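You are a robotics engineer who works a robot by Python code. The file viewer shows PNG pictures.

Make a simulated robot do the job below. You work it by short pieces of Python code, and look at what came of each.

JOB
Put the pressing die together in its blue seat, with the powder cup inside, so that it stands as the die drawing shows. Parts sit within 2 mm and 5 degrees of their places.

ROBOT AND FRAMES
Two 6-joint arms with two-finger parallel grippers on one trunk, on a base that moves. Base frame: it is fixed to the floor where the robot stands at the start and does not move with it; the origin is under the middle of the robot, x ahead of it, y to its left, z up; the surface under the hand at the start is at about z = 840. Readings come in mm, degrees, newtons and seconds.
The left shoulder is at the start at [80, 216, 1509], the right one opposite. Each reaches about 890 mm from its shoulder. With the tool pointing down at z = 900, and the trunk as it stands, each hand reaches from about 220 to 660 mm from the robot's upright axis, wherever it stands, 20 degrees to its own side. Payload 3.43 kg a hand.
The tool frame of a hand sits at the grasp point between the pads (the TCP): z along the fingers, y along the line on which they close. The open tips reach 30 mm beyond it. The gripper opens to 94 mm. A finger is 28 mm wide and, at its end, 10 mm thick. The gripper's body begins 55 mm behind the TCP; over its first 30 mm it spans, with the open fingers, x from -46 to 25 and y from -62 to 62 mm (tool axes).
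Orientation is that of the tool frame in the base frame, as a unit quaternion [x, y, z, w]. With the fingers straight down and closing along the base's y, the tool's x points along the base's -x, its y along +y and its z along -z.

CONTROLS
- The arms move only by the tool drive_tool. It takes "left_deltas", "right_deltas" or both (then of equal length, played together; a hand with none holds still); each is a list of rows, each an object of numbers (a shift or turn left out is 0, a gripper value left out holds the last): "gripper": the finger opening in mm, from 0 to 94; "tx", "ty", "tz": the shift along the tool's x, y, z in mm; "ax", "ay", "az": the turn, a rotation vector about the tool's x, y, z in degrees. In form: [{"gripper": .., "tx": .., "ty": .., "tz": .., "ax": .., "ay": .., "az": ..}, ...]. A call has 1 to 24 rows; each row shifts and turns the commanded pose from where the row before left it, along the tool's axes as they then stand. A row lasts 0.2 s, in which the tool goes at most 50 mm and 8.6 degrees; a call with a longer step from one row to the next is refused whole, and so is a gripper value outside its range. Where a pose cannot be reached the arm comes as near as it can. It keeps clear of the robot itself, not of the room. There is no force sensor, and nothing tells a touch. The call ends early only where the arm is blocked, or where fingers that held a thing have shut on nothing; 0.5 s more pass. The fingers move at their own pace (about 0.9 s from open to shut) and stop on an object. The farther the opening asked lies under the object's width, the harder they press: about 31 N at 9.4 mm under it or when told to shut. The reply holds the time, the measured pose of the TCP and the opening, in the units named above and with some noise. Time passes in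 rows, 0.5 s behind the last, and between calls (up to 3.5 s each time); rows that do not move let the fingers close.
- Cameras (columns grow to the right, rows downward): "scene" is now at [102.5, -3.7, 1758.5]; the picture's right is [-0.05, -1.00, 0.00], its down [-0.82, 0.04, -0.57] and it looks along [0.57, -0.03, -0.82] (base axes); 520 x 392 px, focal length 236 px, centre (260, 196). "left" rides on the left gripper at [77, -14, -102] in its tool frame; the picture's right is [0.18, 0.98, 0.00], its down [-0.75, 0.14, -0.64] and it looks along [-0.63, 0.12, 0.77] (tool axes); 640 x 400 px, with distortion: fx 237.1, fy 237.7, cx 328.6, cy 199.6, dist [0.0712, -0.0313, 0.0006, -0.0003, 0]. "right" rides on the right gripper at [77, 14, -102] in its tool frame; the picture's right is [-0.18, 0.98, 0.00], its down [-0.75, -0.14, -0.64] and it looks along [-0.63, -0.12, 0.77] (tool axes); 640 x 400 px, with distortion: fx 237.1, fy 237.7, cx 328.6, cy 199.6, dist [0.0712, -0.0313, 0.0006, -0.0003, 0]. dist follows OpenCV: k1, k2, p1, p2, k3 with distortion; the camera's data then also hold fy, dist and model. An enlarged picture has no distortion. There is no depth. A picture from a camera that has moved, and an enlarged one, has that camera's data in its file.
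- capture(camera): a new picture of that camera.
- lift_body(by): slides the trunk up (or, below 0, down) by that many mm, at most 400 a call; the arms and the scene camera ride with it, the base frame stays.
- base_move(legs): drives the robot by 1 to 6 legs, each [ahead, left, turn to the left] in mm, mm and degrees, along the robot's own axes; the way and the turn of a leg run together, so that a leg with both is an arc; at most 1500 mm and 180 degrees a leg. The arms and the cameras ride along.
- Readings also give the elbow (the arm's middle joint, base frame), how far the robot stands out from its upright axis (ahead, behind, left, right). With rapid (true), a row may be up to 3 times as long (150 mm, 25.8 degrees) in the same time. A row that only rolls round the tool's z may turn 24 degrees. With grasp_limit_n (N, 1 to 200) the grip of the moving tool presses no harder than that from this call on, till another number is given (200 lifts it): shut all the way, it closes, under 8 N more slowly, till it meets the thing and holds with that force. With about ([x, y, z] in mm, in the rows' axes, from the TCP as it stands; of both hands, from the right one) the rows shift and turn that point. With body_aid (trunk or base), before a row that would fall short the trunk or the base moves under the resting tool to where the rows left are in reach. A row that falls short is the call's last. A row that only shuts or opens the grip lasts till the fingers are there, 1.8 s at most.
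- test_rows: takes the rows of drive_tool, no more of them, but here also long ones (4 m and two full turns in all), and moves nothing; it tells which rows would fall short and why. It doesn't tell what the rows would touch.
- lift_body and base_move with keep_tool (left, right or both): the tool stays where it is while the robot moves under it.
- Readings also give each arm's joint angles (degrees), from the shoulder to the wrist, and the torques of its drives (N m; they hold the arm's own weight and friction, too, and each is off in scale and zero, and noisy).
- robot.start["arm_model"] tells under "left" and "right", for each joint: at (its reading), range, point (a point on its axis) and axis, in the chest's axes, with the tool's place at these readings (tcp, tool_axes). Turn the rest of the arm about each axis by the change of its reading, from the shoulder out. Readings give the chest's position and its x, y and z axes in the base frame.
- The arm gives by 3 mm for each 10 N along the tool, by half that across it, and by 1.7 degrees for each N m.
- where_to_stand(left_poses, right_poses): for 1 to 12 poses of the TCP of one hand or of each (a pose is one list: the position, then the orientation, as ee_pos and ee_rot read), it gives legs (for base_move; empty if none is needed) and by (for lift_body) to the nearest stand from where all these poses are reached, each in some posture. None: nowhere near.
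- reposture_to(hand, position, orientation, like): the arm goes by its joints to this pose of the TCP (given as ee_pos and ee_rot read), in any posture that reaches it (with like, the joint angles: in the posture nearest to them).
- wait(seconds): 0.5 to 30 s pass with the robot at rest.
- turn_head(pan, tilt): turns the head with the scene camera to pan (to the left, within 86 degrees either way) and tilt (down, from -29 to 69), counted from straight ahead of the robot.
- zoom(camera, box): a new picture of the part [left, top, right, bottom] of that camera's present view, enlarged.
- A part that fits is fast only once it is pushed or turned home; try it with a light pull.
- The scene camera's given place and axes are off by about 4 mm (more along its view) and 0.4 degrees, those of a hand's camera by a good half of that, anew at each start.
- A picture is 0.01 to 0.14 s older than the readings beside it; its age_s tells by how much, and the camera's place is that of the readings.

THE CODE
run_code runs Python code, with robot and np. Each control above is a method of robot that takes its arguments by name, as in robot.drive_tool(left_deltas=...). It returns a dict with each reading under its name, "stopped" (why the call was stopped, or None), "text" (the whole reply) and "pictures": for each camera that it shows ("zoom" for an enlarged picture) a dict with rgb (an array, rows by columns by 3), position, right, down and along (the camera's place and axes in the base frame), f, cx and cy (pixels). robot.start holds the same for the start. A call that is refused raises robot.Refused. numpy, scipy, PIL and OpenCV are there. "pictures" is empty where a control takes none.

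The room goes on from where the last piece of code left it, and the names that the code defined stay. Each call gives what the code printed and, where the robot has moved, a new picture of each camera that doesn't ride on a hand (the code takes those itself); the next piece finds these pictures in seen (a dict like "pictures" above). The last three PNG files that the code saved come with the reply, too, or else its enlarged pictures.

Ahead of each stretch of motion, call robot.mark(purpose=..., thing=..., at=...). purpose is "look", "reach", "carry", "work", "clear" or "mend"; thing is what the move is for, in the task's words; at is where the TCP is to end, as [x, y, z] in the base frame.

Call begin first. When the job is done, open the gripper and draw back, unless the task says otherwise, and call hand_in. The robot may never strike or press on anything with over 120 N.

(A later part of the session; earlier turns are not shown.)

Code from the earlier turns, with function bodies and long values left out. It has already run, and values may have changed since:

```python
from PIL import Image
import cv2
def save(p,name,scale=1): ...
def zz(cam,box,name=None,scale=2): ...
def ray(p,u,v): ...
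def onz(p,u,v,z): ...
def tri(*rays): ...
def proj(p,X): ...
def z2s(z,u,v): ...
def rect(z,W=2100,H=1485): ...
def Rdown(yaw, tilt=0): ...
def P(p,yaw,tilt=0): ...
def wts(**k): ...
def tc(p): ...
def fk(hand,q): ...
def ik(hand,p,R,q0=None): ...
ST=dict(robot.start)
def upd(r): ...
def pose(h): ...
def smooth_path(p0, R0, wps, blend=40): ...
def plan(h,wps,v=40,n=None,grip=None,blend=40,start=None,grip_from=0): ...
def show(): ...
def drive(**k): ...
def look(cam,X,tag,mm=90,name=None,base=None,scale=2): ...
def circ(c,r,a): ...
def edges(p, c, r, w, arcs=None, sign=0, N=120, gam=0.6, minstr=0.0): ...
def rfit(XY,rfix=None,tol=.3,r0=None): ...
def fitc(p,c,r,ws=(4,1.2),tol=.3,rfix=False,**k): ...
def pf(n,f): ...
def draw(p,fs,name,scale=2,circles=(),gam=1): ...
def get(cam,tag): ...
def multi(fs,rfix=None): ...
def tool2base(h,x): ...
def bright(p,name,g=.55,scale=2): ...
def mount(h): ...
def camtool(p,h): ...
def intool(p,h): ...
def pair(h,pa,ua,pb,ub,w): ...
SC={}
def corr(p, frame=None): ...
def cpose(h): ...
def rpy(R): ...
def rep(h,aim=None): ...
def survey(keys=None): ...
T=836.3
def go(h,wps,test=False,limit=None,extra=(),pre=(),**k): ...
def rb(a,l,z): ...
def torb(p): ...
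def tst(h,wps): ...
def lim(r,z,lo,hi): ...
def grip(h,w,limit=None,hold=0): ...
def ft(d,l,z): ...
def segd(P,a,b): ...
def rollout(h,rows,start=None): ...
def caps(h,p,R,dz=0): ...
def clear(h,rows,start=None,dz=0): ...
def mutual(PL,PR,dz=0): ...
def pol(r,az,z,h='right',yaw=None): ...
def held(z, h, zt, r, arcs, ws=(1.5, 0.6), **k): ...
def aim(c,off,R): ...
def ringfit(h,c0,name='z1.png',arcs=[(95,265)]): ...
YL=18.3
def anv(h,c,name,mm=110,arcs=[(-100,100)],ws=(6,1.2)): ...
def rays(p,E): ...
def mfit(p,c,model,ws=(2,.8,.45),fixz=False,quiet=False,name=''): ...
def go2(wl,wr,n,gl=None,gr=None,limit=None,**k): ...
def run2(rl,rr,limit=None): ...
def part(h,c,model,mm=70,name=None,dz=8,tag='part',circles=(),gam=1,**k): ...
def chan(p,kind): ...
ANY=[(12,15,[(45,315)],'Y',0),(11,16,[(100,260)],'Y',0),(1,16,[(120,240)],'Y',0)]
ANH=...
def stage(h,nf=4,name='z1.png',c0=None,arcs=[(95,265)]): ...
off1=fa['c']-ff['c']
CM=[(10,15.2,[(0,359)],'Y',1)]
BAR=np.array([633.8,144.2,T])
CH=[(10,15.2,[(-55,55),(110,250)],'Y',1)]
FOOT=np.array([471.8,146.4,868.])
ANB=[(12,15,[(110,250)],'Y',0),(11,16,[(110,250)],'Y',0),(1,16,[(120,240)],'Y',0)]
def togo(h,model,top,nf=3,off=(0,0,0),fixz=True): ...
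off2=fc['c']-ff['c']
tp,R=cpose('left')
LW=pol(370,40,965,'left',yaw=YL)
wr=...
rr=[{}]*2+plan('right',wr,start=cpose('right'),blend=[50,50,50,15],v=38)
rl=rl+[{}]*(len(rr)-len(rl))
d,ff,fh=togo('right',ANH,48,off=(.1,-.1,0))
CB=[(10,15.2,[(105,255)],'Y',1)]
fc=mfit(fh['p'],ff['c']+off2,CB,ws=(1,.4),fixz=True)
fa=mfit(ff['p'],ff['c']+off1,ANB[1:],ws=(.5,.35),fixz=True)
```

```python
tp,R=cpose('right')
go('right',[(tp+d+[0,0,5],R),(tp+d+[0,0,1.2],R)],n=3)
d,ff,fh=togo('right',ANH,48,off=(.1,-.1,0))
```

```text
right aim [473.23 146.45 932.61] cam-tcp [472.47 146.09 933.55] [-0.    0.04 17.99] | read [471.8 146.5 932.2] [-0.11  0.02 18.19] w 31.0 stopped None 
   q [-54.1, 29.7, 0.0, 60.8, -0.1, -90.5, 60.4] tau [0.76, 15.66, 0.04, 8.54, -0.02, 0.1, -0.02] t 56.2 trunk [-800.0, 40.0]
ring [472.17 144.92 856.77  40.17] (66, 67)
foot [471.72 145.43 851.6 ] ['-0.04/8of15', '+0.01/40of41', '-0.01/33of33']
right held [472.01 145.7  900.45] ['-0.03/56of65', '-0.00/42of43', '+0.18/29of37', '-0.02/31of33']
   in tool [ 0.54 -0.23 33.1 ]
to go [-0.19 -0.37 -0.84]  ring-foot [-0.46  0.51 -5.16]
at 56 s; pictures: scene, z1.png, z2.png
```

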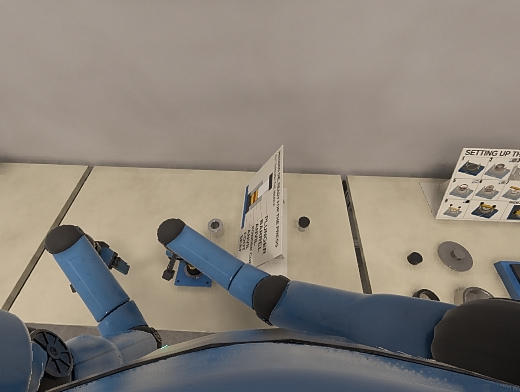

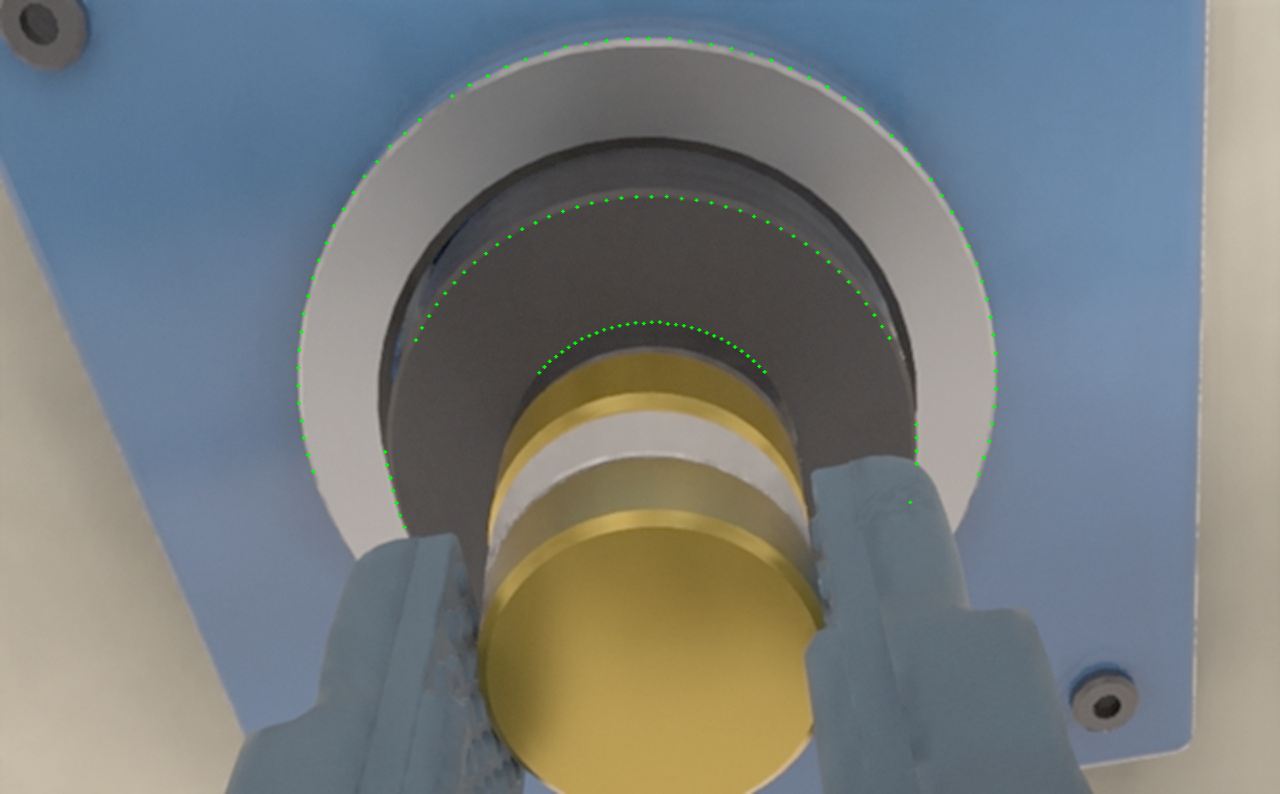

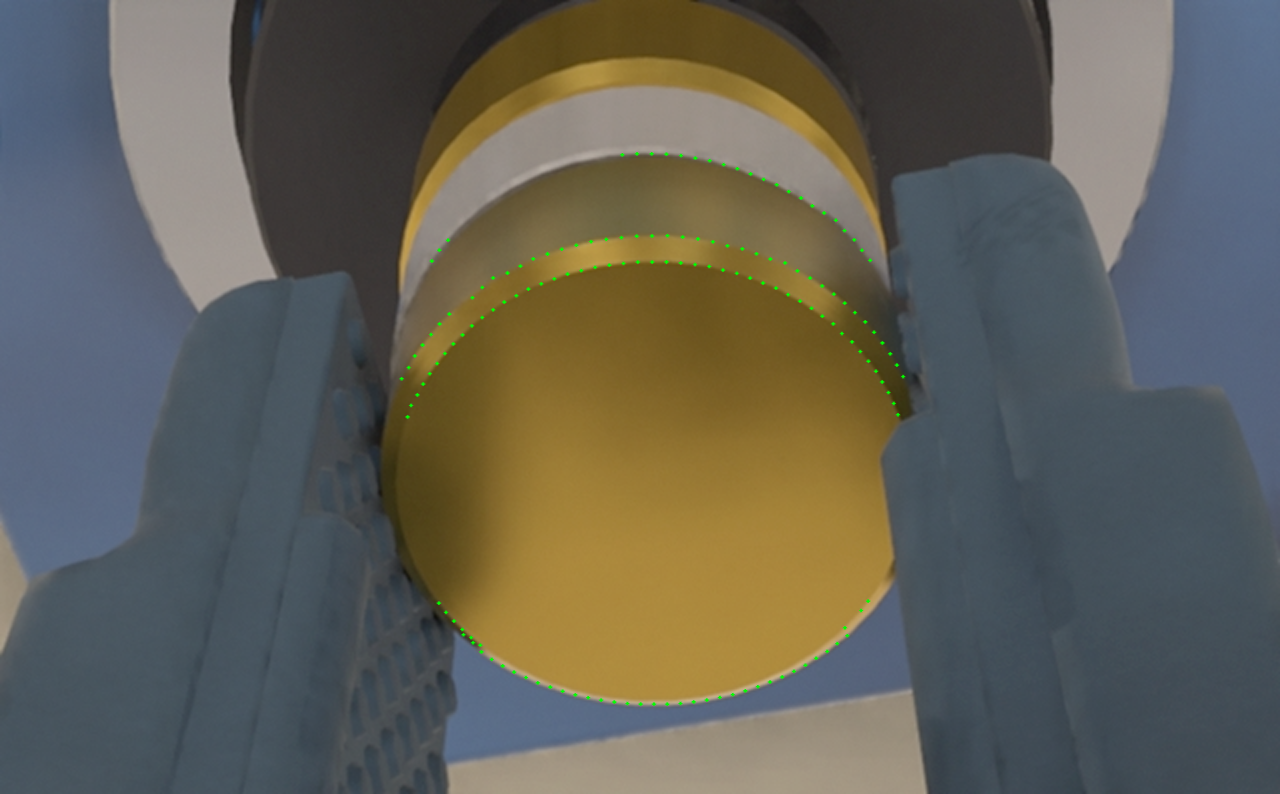

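```python
tp,R=cpose('right')
go('right',[(tp+d,R)],n=1)
d,ff,fh=togo('right',ANH,48,off=(.1,-.1,0))
if np.linalg.norm(d[:2])<.6 and d[2]>-.8:
    tp,R=cpose('right');robot.mark(purpose="clear",thing="upper anvil",at=[float(x) for x in tp])
    grip('right',46)
    ff=stage('right',nf=3,arcs=[(80,280)]);fu=part('right',ff['c']+[0,0,48],ANY[:2],mm=60,ws=(.7,.4),fixz=True,name='z2.png',dz=-5);off3=fu['c']-ff['c'];print('upper off',off3)
    print(mfit(fu['p'],fu['c'],ANY[:2],ws=(.4,))['c']-ff['c'])
    fa=mfit(fu['p'],ff['c']+off1,ANB[1:],ws=(.5,.35),fixz=True);print('anvil off',fa['c']-ff['c'])
```

```text
right aim [472.28 145.72 932.7 ] cam-tcp [472.48 146.04 933.66] [ 0.02  0.02 17.98] | read [471.8 146.4 932.3] [-0.02 -0.11 18.19] w 31.0 stopped None 
   q [-54.1, 29.7, 0.0, 60.9, -0.1, -90.5, 60.4] tau [0.29, 15.93, 0.06, 8.04, -0.11, 0.01, -0.02] t 56.5 trunk [-800.0, 40.0]
ring [472.27 145.3  857.45  40.33] (65, 67)
foot [471.81 145.8  852.32] ['-0.00/12of16', '+0.00/40of41', '+0.00/33of33']
right held [472.04 145.68 900.56] ['-0.01/55of65', '+0.01/40of43', '-0.02/36of37', '-0.03/31of33']
   in tool [ 0.52 -0.22 33.1 ]
to go [-0.13  0.02 -0.24]  ring-foot [-0.46  0.5  -5.13]
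right aim None cam-tcp [471.75 145.98 932.17] [ 0.    0.02 17.67] | read [472.1 145.9 930.8] [-0.21  0.15 17.83] w 46.1 stopped None 
   q [-54.0, 29.8, 0.0, 60.5, -0.1, -90.4, 60.7] tau [0.23, 15.54, -0.07, 7.7, -0.04, -0.02, -0.02] t 57.3 trunk [-800.0, 40.0]
ring [471.36 145.11 856.62  40.14] (65, 66)
foot [470.93 145.6  851.37] ['-0.04/10of14', '+0.01/41of41', '-0.01/33of33']
right part [471.22 145.57 899.37] ['-0.02/75of91', '+0.02/47of53']
   in tool [ 0.62 -0.22 32.81]
upper off [ 0.29 -0.03 48.  ]
 [471.3  145.58 899.2 ] ['-0.01/76of91', '+0.02/47of53']
[ 0.37 -0.02 47.83]
 [470.66 145.21 877.37] ['-0.00/47of47', '+0.01/35of41']
anvil off [-0.27 -0.39 26.  ]
at 57 s; pictures: scene, z1.png, z2.png
```

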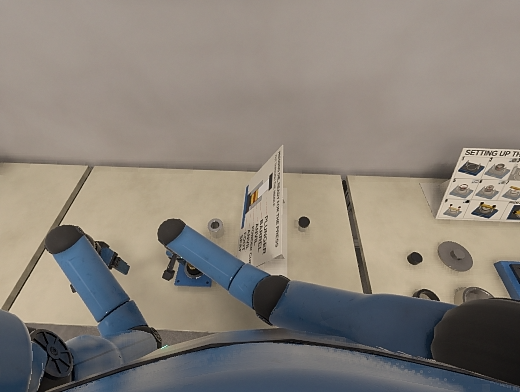

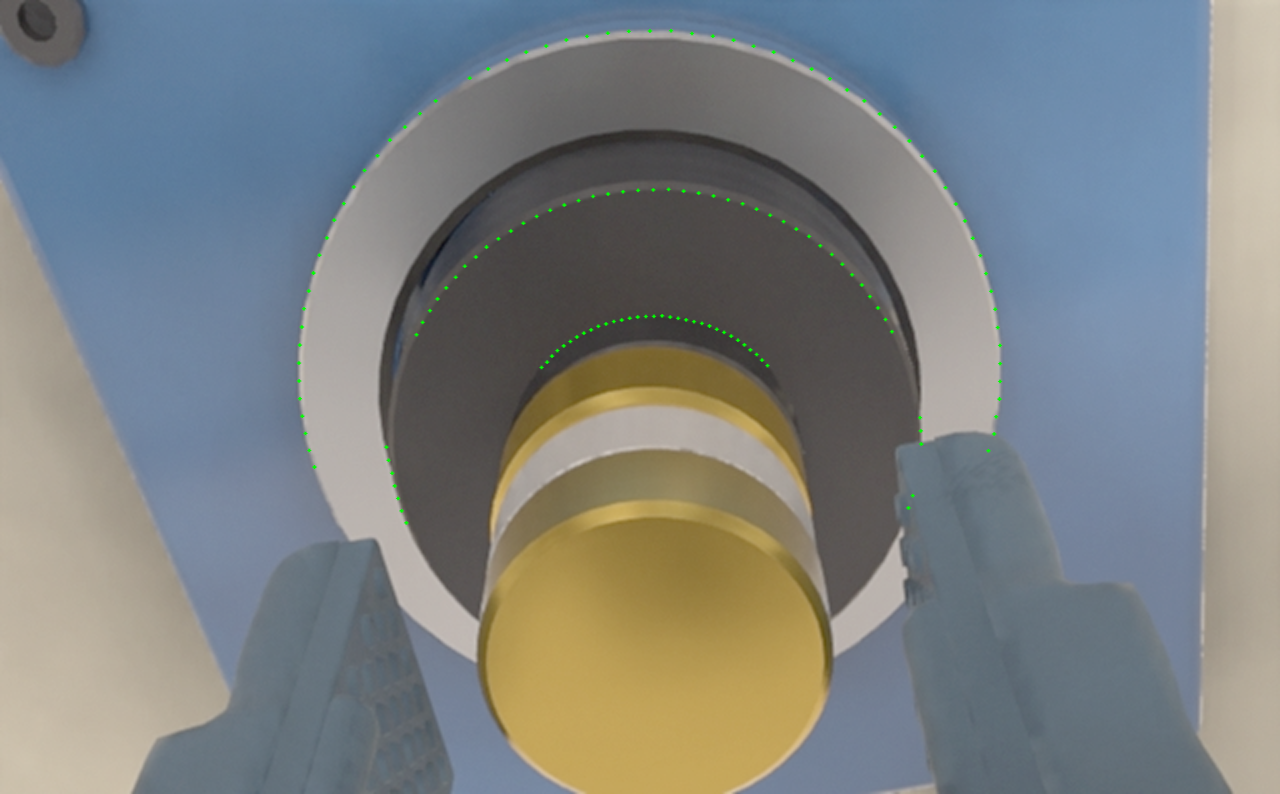

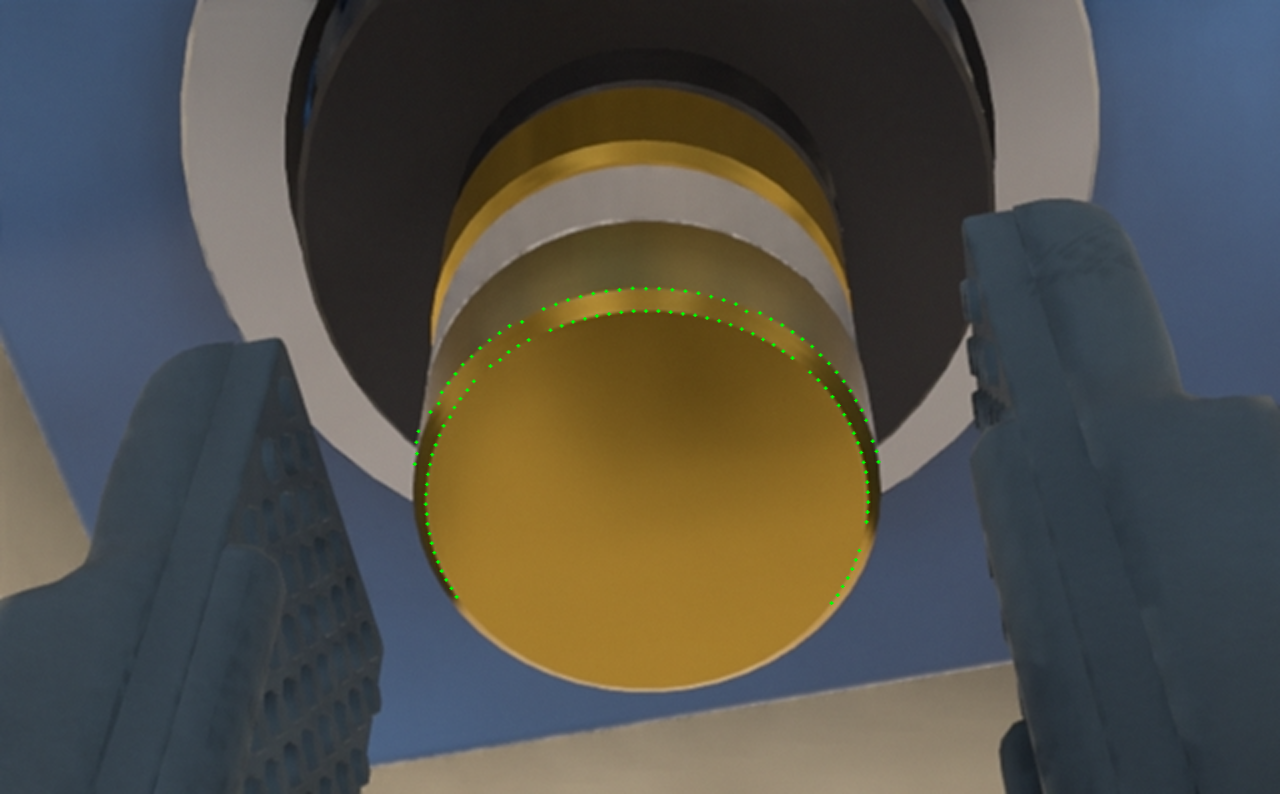

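```python
tp,R=cpose('right')
PL=np.array([SC['pl'][0]+3.3,SC['pl'][1]-2,T])
wr=[([tp[0],tp[1],972],Rdown(18)),pol(410,55,972,yaw=18),pol(310,57.5,970,yaw=18),pol(165,52,968,yaw=18),pol(175,-3,968,yaw=18),([*PL[:2],968],Rdown(18)),([*PL[:2],945],Rdown(18))]
rr=plan('right',wr,start=cpose('right'),blend=[22,50,50,70,70,20],v=46,grip=62,grip_from=2)
rl=plan('left',[([580,230,968],Rdown(YL)),([*BAR[:2],965],Rdown(YL)),([*BAR[:2],943],Rdown(YL))],start=cpose('left'),blend=[50,18],v=38)
rl=[{}]*(len(rr)-len(rl)-4)+rl+[{}]*4
c1,c2,c3=clear('right',rr),clear('left',rl),mutual(rollout('left',rl),rollout('right',rr));print(len(rr),c1,c2,c3);print([p.round().tolist() for p,_ in rollout('right',rr)][:4])
assert len(rr)<=24 and min(c1)>25 and min(c2)>25 and min(c3)>50
robot.mark(purpose="reach",thing="barrel",at=[float(BAR[0]),float(BAR[1]),890.0])
run2(rl,rr)
z=look('left',BAR+[0,0,45],'barrel',mm=95);fb=fitc(corr(z),BAR+[0,0,61.2],29,ws=(6,1.2));pf('barrel',fb)
BM=[(62,18.1,[(0,359)],'Y',0),(60.2,16.3,[(-110,110)],'Y',1),(62,28.1,[(100,260)],'Y',0),(61.1,29,[(100,260)],'Y',0)]
fB=mfit(corr(z),fb['c']-[0,0,61.2],BM,ws=(.7,.45,.35),name='barrel');draw(fB['p'],[fB],'z1.png',circles=[(fB['c']+[0,0,.9],29)])
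zp=look('right',PL+[0,0,45],'plunger',mm=85);fp=fitc(corr(zp),PL+[0,0,63],22,ws=(6,1.2),arcs=[(-100,100)],sign=1);pf('plunger',fp);print(multi([fp],22)[0]);draw(fp['p'],[fp],'z2.png',gam=.7)
```

```text
22 [86, 86, 82, 62, 45, 49, 53, 66, 76, 81, 81, 77, 77, 77, 76, 70, 63, 56, 50, 44, 49, 51] [302, 302, 302, 302, 302, 301, 297, 289, 264, 240, 216, 193, 168, 140, 110, 81, 68, 64, 64, 64, 64, 64] [79, 70, 73, 72, 78, 91, 114, 137, 160, 189, 222, 256, 285, 302, 296, 252, 222, 203, 189, 182, 181, 181]
[[472.0, 146.0, 944.0], [470.0, 140.0, 968.0], [460.0, 101.0, 972.0], [448.0, 59.0, 972.0]]
left aim None cam-tcp [633.79 140.73 939.9 ] [ 0.11 -0.06 18.15] | read [633.7 142.3 942.1] [-0.02 -0.11 18.06] w 78.0 stopped None 
   q [-9.1, 17.2, 0.0, 82.0, -0.1, -99.1, 2.7] tau [-0.69, 11.57, 0.03, 6.42, 0.12, 0.07, -0.09] t 62.1 trunk [-800.0, 40.0]
right aim None cam-tcp [ 775.88 -171.24  946.42] [ 0.09  0.04 18.16] | read [ 775.8 -169.9  945.1] [-0.02 -0.11 18.3 ] w 62.0 stopped None 
   q [-1.9, 16.3, 0.0, 83.8, 0.0, -100.1, 8.1] tau [-0.01, 12.24, -0.05, 7.95, -0.07, 0.09, 0.03] t 62.1 trunk [-800.0, 40.0]
barrel [632.58 142.12 897.5 ] D=55.86 (109, 120) sd 0.05
barrel [632.86 142.32 834.83] ['+0.00/119of120', '-0.01/73of73', '-0.05/52of53', '+0.09/49of53']
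plunger [ 774.26 -172.14  899.3 ] D=44.41 (67, 67) sd 0.03
[ 773.57 -172.23  900.67   22.21]
at 62 s; pictures: scene, z1.png, z2.png
```

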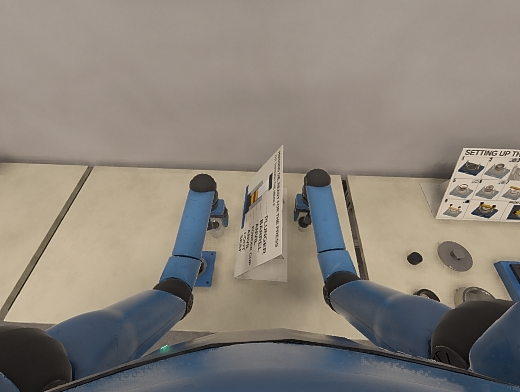

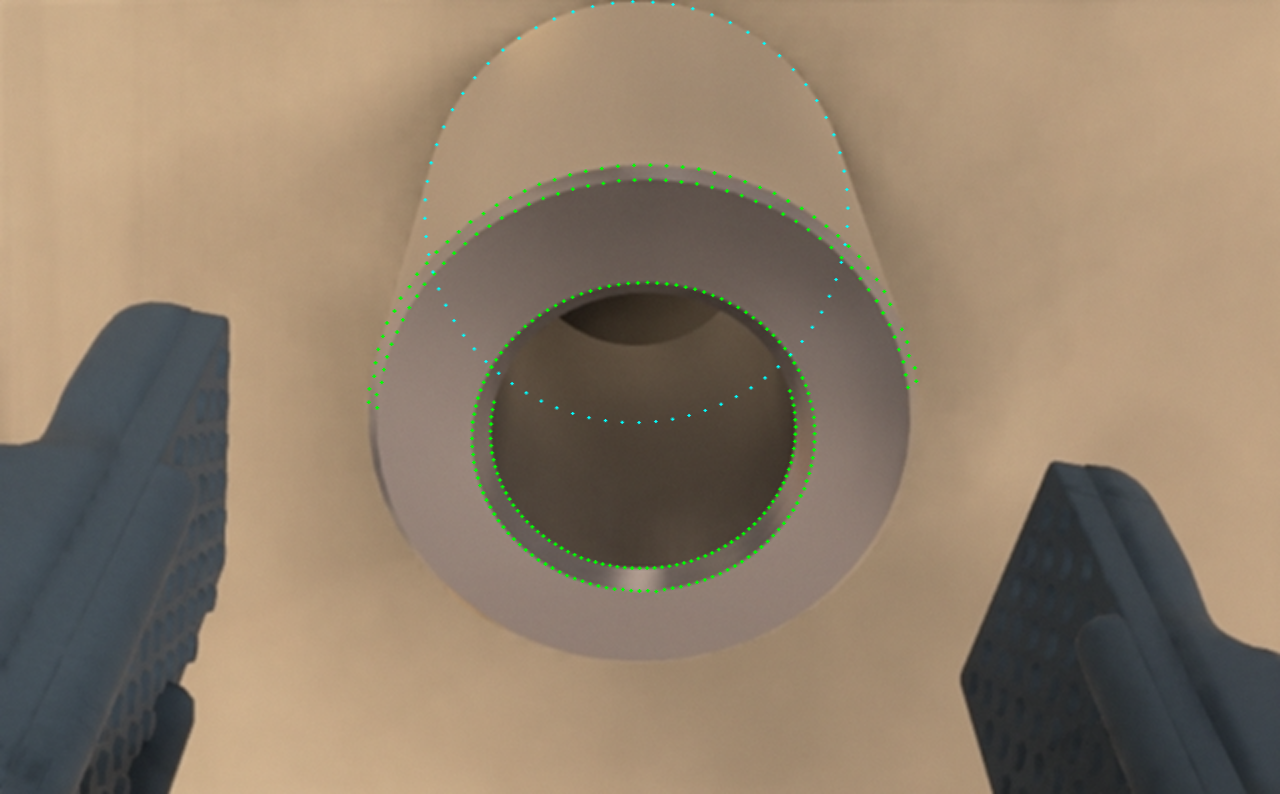

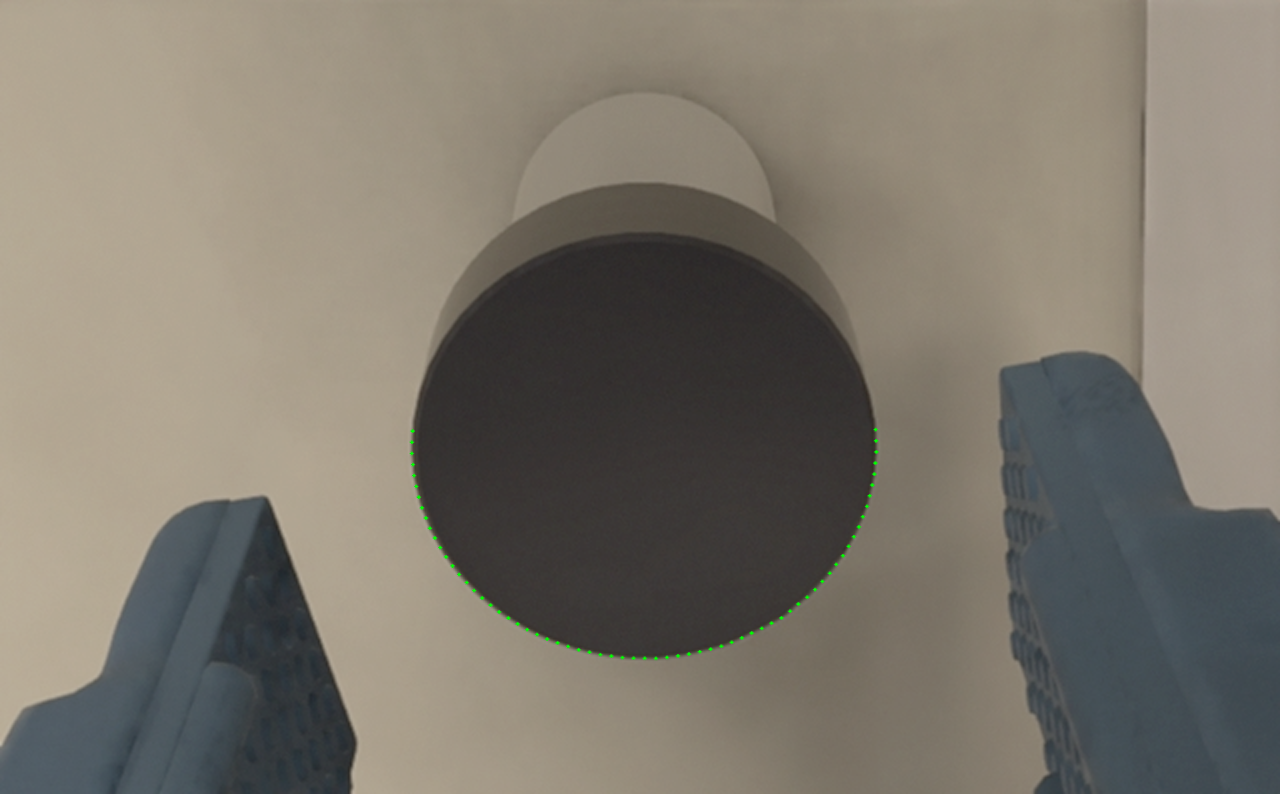

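```python
PM=[(63.2,22,[(0,359)],'Y',1)]
fP=mfit(corr(zp),[773.6,-172.2,837.5],PM,ws=(.7,.4),name='plunger')
mfit(corr(zp),fP['c'],PM+[(50.8,22,[(120,240)],'Y',1),(1,16,[(120,240)],'Y',-1)],ws=(.7,),fixz=True)
tl=fB['c']+[0,0,54];tr=fP['c']+[0,0,67]
go2([(tl+[0,0,35],Rdown(YL)),(tl,Rdown(YL))],[(tr+[0,0,28],Rdown(18)),(tr,Rdown(18))],n=5,blend=10)
BH=[(62,18.1,[(30,330)],'Y',0),(60.2,16.3,[(-100,100)],'Y',1),(62,28.05,[(110,250)],'Y',0),(61,29,[(110,250)],'Y',0)]
z=look('left',fB['c']+[0,0,40],'barrel',mm=95);fb=fitc(corr(z),fB['c']+[0,0,60.2],16.3,ws=(4,1),arcs=[(-100,100)],sign=1)
fB=mfit(corr(z),fb['c']-[0,0,60.2],BH,ws=(.8,.45,.35),name='barrel');draw(fB['p'],[fB],'z1.png',circles=[(fB['c']+[0,0,1],29)]);tp,R=cpose('left');print(R.inv().apply(fB['c']-tp))
fP=part('right',fP['c'],PM,mm=80,dz=45,ws=(4,.7,.4),name='z2.png',circles=[(1,16),(50.8,22)],gam=.7)
```

```text
plunger [ 773.65 -172.23  837.36] ['+0.00/120of120']
 [ 773.64 -172.22  837.36] ['+0.00/120of120', '+0.08/41of41', '-0.05/41of41']
left aim None cam-tcp [631.67 143.16 889.77] [ 0.14 -0.03 18.23] | read [632.9 142.8 889.6] [-0.02 -0.11 18.06] w 78.0 stopped None 
   q [-9.0, 17.4, 0.0, 72.5, -0.1, -89.7, 2.6] tau [-0.88, 11.41, 0.23, 6.38, 0.08, 0.06, -0.12] t 63.7 trunk [-800.0, 40.0]
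right aim None cam-tcp [ 775.7  -171.71  902.5 ] [-0.01 -0.   18.2 ] | read [ 772.9 -171.4  902.7] [-0.02 -0.11 18.3 ] w 62.0 stopped None 
   q [-1.8, 15.9, 0.0, 76.8, 0.0, -92.7, 8.0] tau [0.17, 11.91, 0.03, 7.93, -0.09, 0.01, 0.01] t 63.7 trunk [-800.0, 40.0]
barrel [631.78 143.94 836.33] ['-0.01/96of101', '-0.02/67of67', '-0.03/46of47', '+0.06/46of47']
[-0.33  0.58 53.44]
right part [ 774.6  -171.69  835.92] ['-0.00/118of120']
   in tool [ 1.03  0.37 66.58]
at 64 s; pictures: scene, z1.png, z2.png
```

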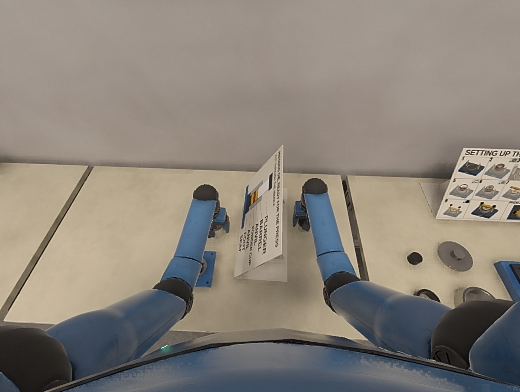

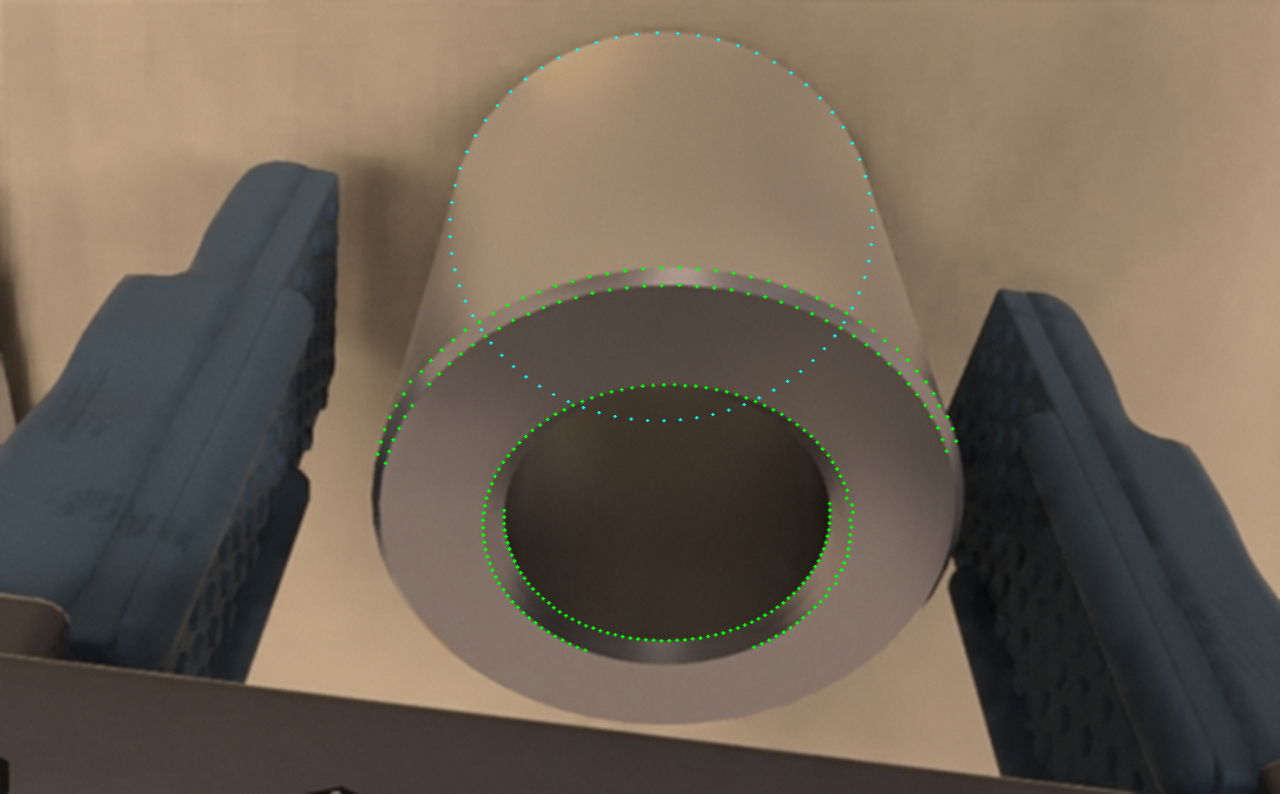

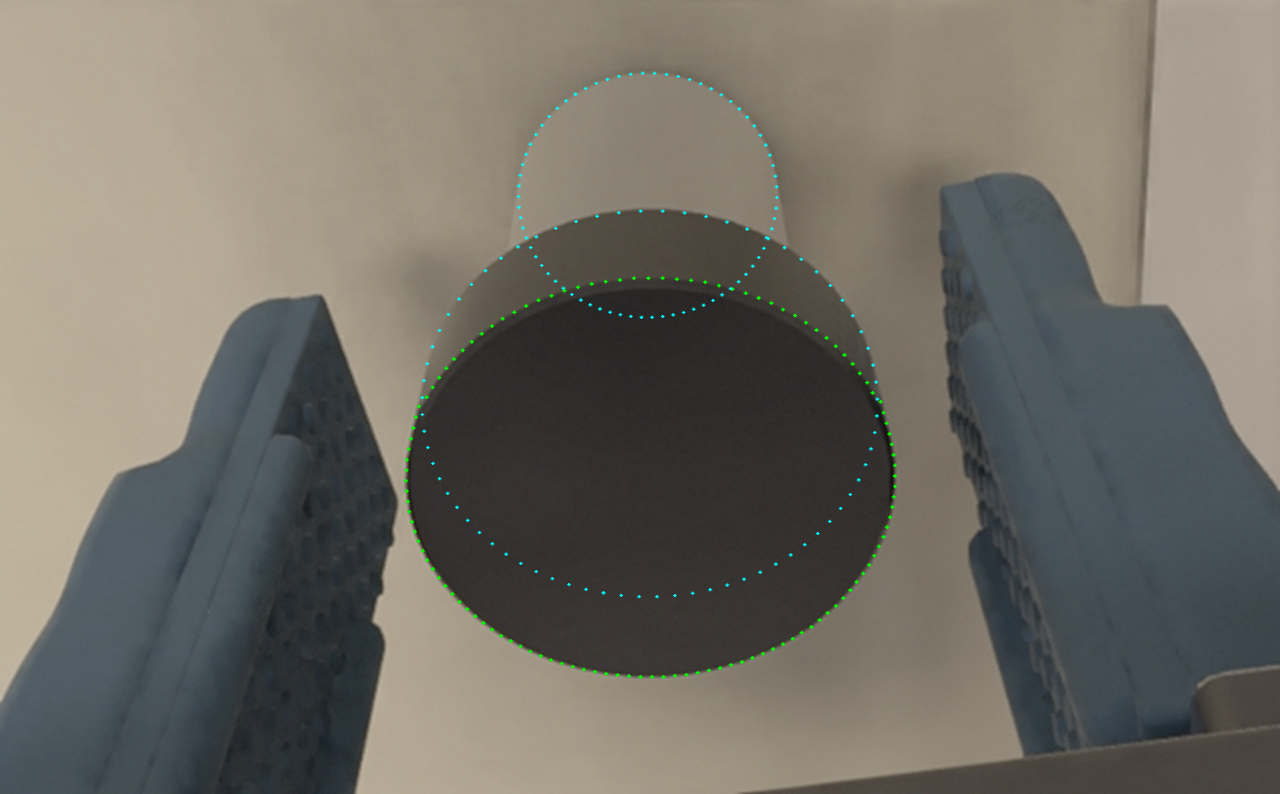

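```python
r=upd(robot.drive_tool(left_deltas=[{'gripper':45}],right_deltas=[{'gripper':31}],grasp_limit_n=35));rep('left');rep('right')
BH=[(62,18.1,[(30,330)],'Y',0),(60.2,16.3,[(-100,100)],'Y',1),(62,28.03,[(120,240)],'Y',0),(61,29.05,[(120,240)],'Y',0)]
PH=[(63.2,22,[(-55,55),(115,245)],'Y',1)]
fB=part('left',fB['c'],BH,mm=95,dz=40,ws=(1,.6,.45,.35),name='z1.png',circles=[(1,29)],tag='barrel')
fP=part('right',fP['c'],PH,mm=80,dz=45,ws=(2,.7,.4),name='z2.png',circles=[(1,16),(50.8,22)],gam=.7,tag='plunger')
HELD={'left':fB['tool'].copy(),'right':fP['tool'].copy()}
assert 54<ST['left_width']<61 and 40<ST['right_width']<47
tl,Rl=cpose('left');tr,Rr=cpose('right')
rr=plan('right',[([tr[0],tr[1],965],Rr),pol(185,-3,975,yaw=18),pol(165,30,980,yaw=18)],start=(tr,Rr),blend=[40,70],v=36)
rl=plan('left',[([tl[0],tl[1],992],Rl),([FOOT[0]+30,FOOT[1],990],Rl),([FOOT[0],FOOT[1],982],Rl)],start=(tl,Rl),blend=[60,15],n=len(rr))
c1,c2,c3=clear('right',rr),clear('left',rl),mutual(rollout('left',rl),rollout('right',rr));print(len(rr),c1,c2,c3);print([p.round().tolist() for p,_ in rollout('left',rl)])
assert min(c1)>25 and min(c2)>20 and min(c3)>50
run2(rl,rr)
z=look('left',[*FOOT[:2],915],'over',mm=140);bright(z,'z3.png',g=.7)
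```

```text
left aim None cam-tcp [632.3  143.37 889.19] [ 0.08 -0.05 18.14] | read [632.9 144.3 890.4] [ 0.23 -0.04 17.95] w 57.4 stopped None 
   q [-9.0, 17.3, 0.0, 72.6, -0.1, -89.9, 2.5] tau [-0.58, 11.42, 0.34, 6.75, 0.16, 0.45, -0.09] t 64.7 trunk [-800.0, 40.0]
right aim None cam-tcp [ 774.87 -171.3   902.97] [-0.04 -0.04 17.72] | read [ 772.7 -171.3  902.6] [-0.13 -0.1  17.72] w 44.8 stopped None 
   q [-1.8, 16.0, 0.0, 76.8, -0.1, -92.6, 8.5] tau [0.25, 12.06, 0.25, 8.09, -0.1, -0.17, 0.01] t 64.7 trunk [-800.0, 40.0]
left barrel [633.41 144.01 835.55] ['-0.00/100of101', '-0.02/65of65', '-0.00/41of41', '+0.02/38of41']
   in tool [-1.2   0.19 53.64]
right plunger [ 774.57 -171.66  836.98] ['+0.00/73of79']
   in tool [ 0.45 -0.21 65.99]
15 [51, 51, 49, 48, 53, 58, 63, 68, 72, 71, 69, 65, 61, 61, 62] [40, 47, 58, 68, 77, 85, 93, 100, 106, 112, 118, 124, 127, 129, 130] [181, 181, 182, 186, 195, 208, 223, 239, 256, 265, 265, 256, 239, 226, 222]
[[632.0, 143.0, 895.0], [632.0, 143.0, 909.0], [632.0, 143.0, 930.0], [631.0, 143.0, 949.0], [626.0, 144.0, 965.0], [617.0, 144.0, 977.0], [605.0, 144.0, 985.0], [589.0, 144.0, 990.0], [569.0, 145.0, 991.0], [548.0, 145.0, 991.0], [527.0, 146.0, 990.0], [507.0, 146.0, 990.0], [488.0, 146.0, 986.0], [476.0, 146.0, 983.0], [472.0, 146.0, 982.0]]
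left aim None cam-tcp [473.37 145.99 982.61] [ 0.13  0.02 18.12] | read [473.3 146.3 983.2] [ 0.23 -0.04 17.95] w 57.4 stopped None 
   q [-0.6, -5.5, 0.0, 117.6, -0.1, -112.0, -5.9] tau [-0.8, 8.23, 0.14, 8.62, 0.08, -0.1, -0.06] t 68.1 trunk [-800.0, 40.0]
right aim None cam-tcp [ 463.23 -236.23  981.01] [ 0.06 -0.09 18.14] | read [ 463.8 -236.5  980. ] [ 0.   0.  18.3] w 44.8 stopped None 
   q [-30.6, -30.2, 0.0, 135.7, -0.1, -105.3, 36.8] tau [0.6, -0.54, 0.2, 9.57, 0.04, -0.11, -0.04] t 68.1 trunk [-800.0, 40.0]
at 68 s; pictures: scene, z1.png, z2.png, z3.png
```

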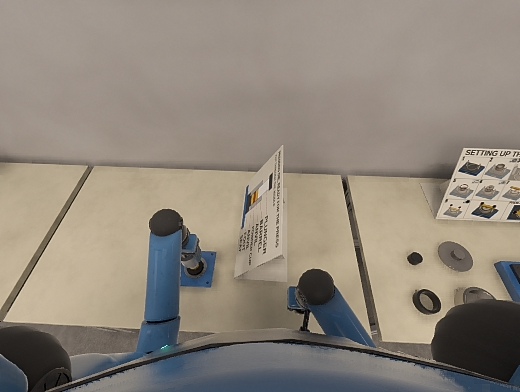

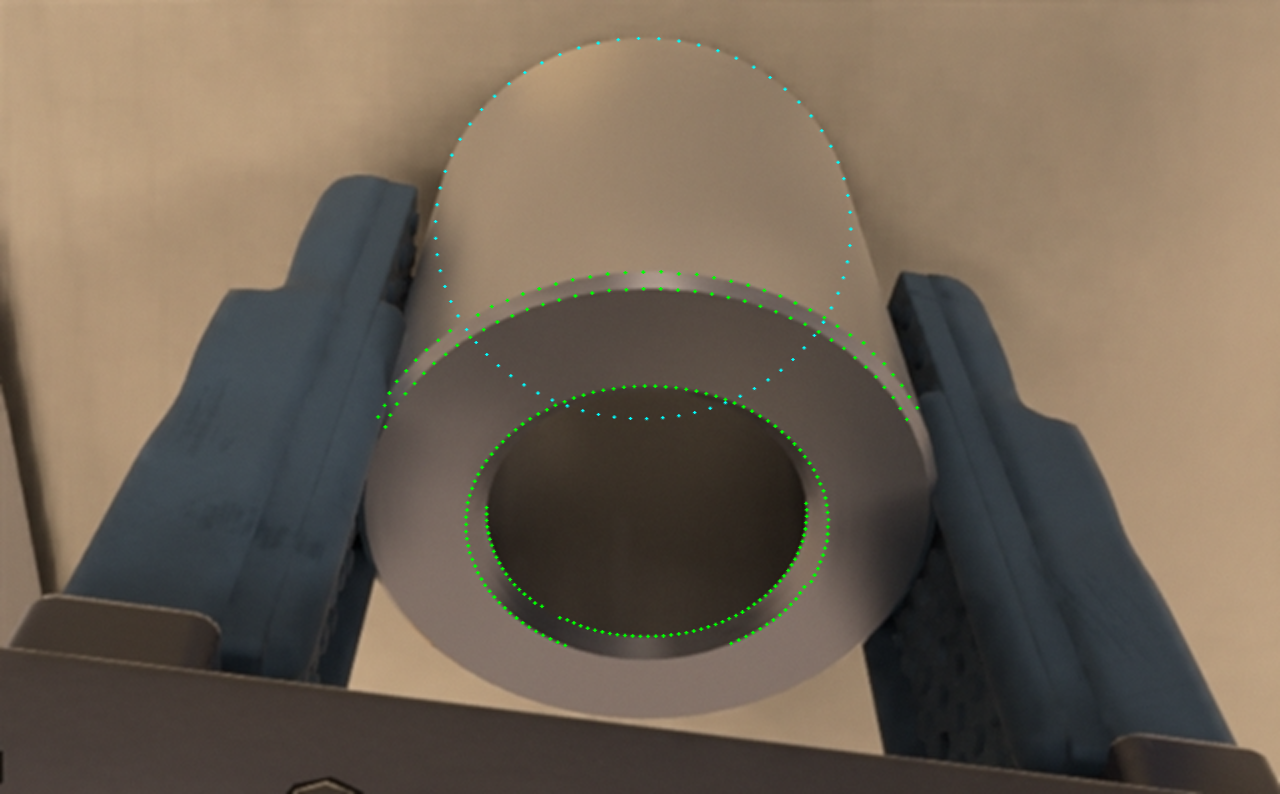

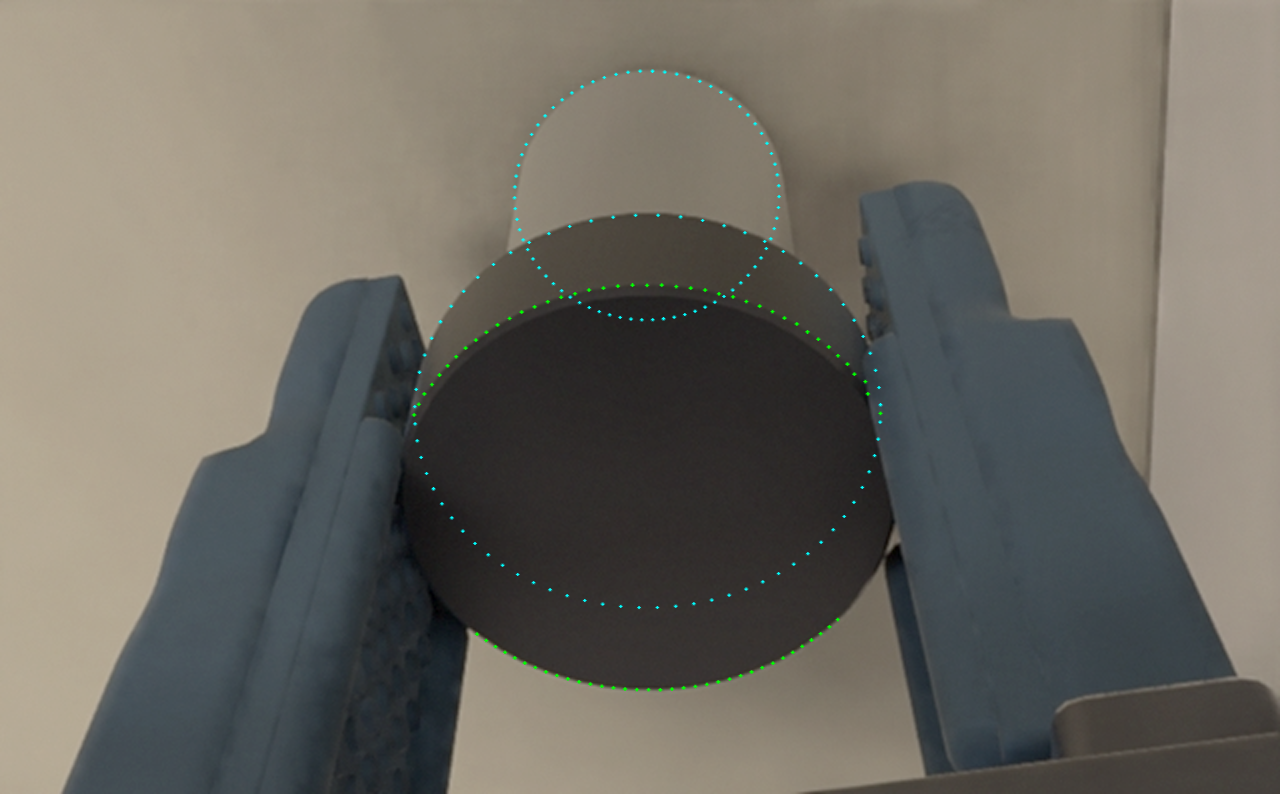

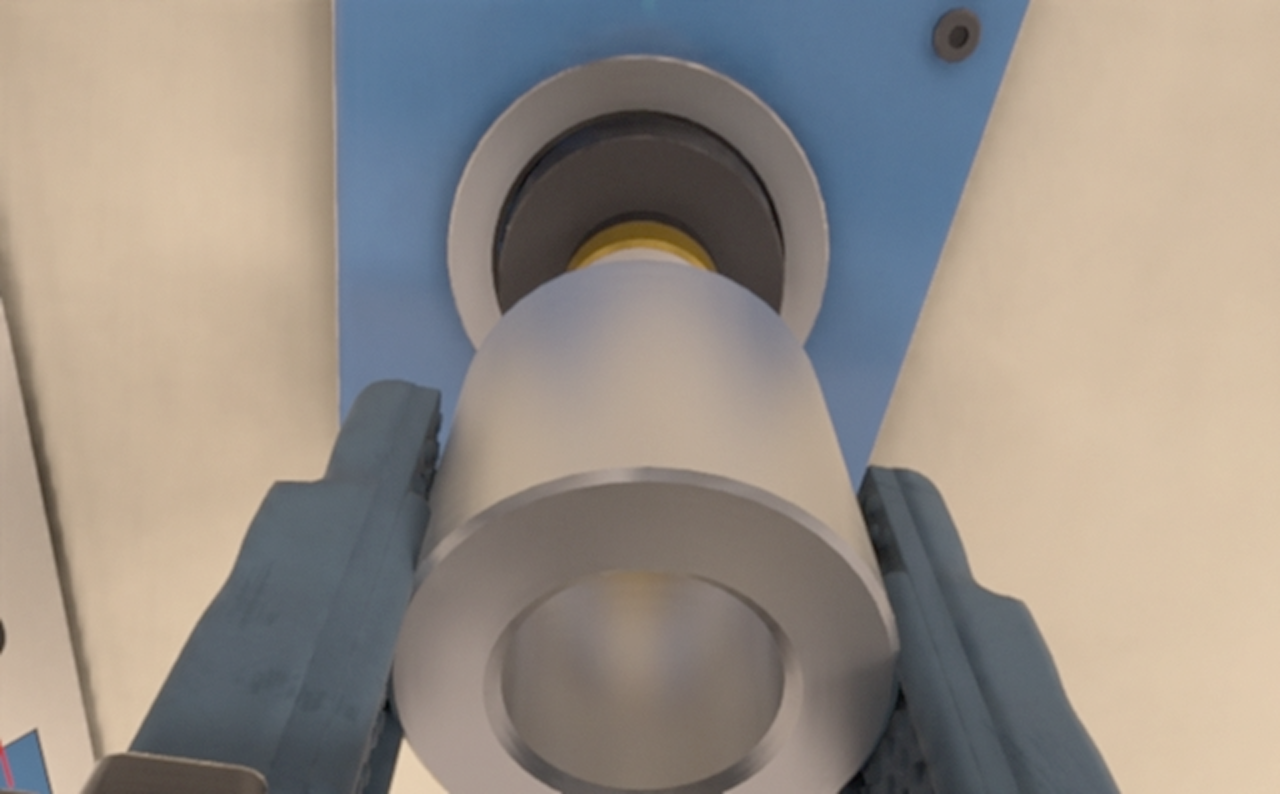

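```python
BBOT=[(1,29,[(125,235)],'Y',0)]
def barrel_state(nf=3,arcs=[(80,280)]):
    ff=stage('left',nf=nf,arcs=arcs);tp,R=cpose('left')
    fB=part('left',tp+R.apply(HELD['left']),BH,mm=95,dz=40,ws=(.6,.45,.35),tag='barrel')
    fb=mfit(fB['p'],fB['c'],BBOT,ws=(1,.5),fixz=True,name='bottom');draw(fB['p'],[fB,fb],'z2.png')
    fr=ff['ring'][:3]+[-.44,.45,-5.2]
    print('bottom-top',fb['c']-fB['c'],' barrel bottom rel foot',fb['c']-ff['c'],' via ring',fb['c']-fr)
    return ff,fB,fb,fr
ff,fB,fb,fr=barrel_state()
fa=mfit(ff['p'],ff['c']+off1,[(11,16,[(140,220)],'Y',0),(1,16,[(130,230)],'Y',0)],ws=(.5,.35),fixz=True);print('anvil off',fa['c']-ff['c'])
zs_=look('scene',[*FOOT[:2],915],'over',mm=60);Image.fromarray(cv2.resize(zs_['rgb'][70:320,130:390],None,fx=4,fy=4,interpolation=cv2.INTER_CUBIC)).save('z3.png')
```

```text
ring [472.43 145.69 856.17  40.03] (65, 67)
foot [471.97 146.07 851.23] ['+0.02/9of15', '+0.00/39of41', '-0.00/33of33']
left barrel [474.69 146.61 928.91] ['+0.00/96of101', '-0.02/28of29', '+0.00/41of41', '+0.00/37of41']
   in tool [-1.46  0.05 53.7 ]
bottom [474.52 146.66 928.91] ['+0.01/32of37']
bottom-top [-0.18  0.05  0.  ]  barrel bottom rel foot [ 2.55  0.59 77.68]  via ring [ 2.53  0.53 77.94]
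 [471.64 145.69 877.23] ['-0.05/27of27', '+0.04/33of33']
anvil off [-0.33 -0.38 26.  ]
at 68 s; pictures: z1.png, z2.png, z3.png
```

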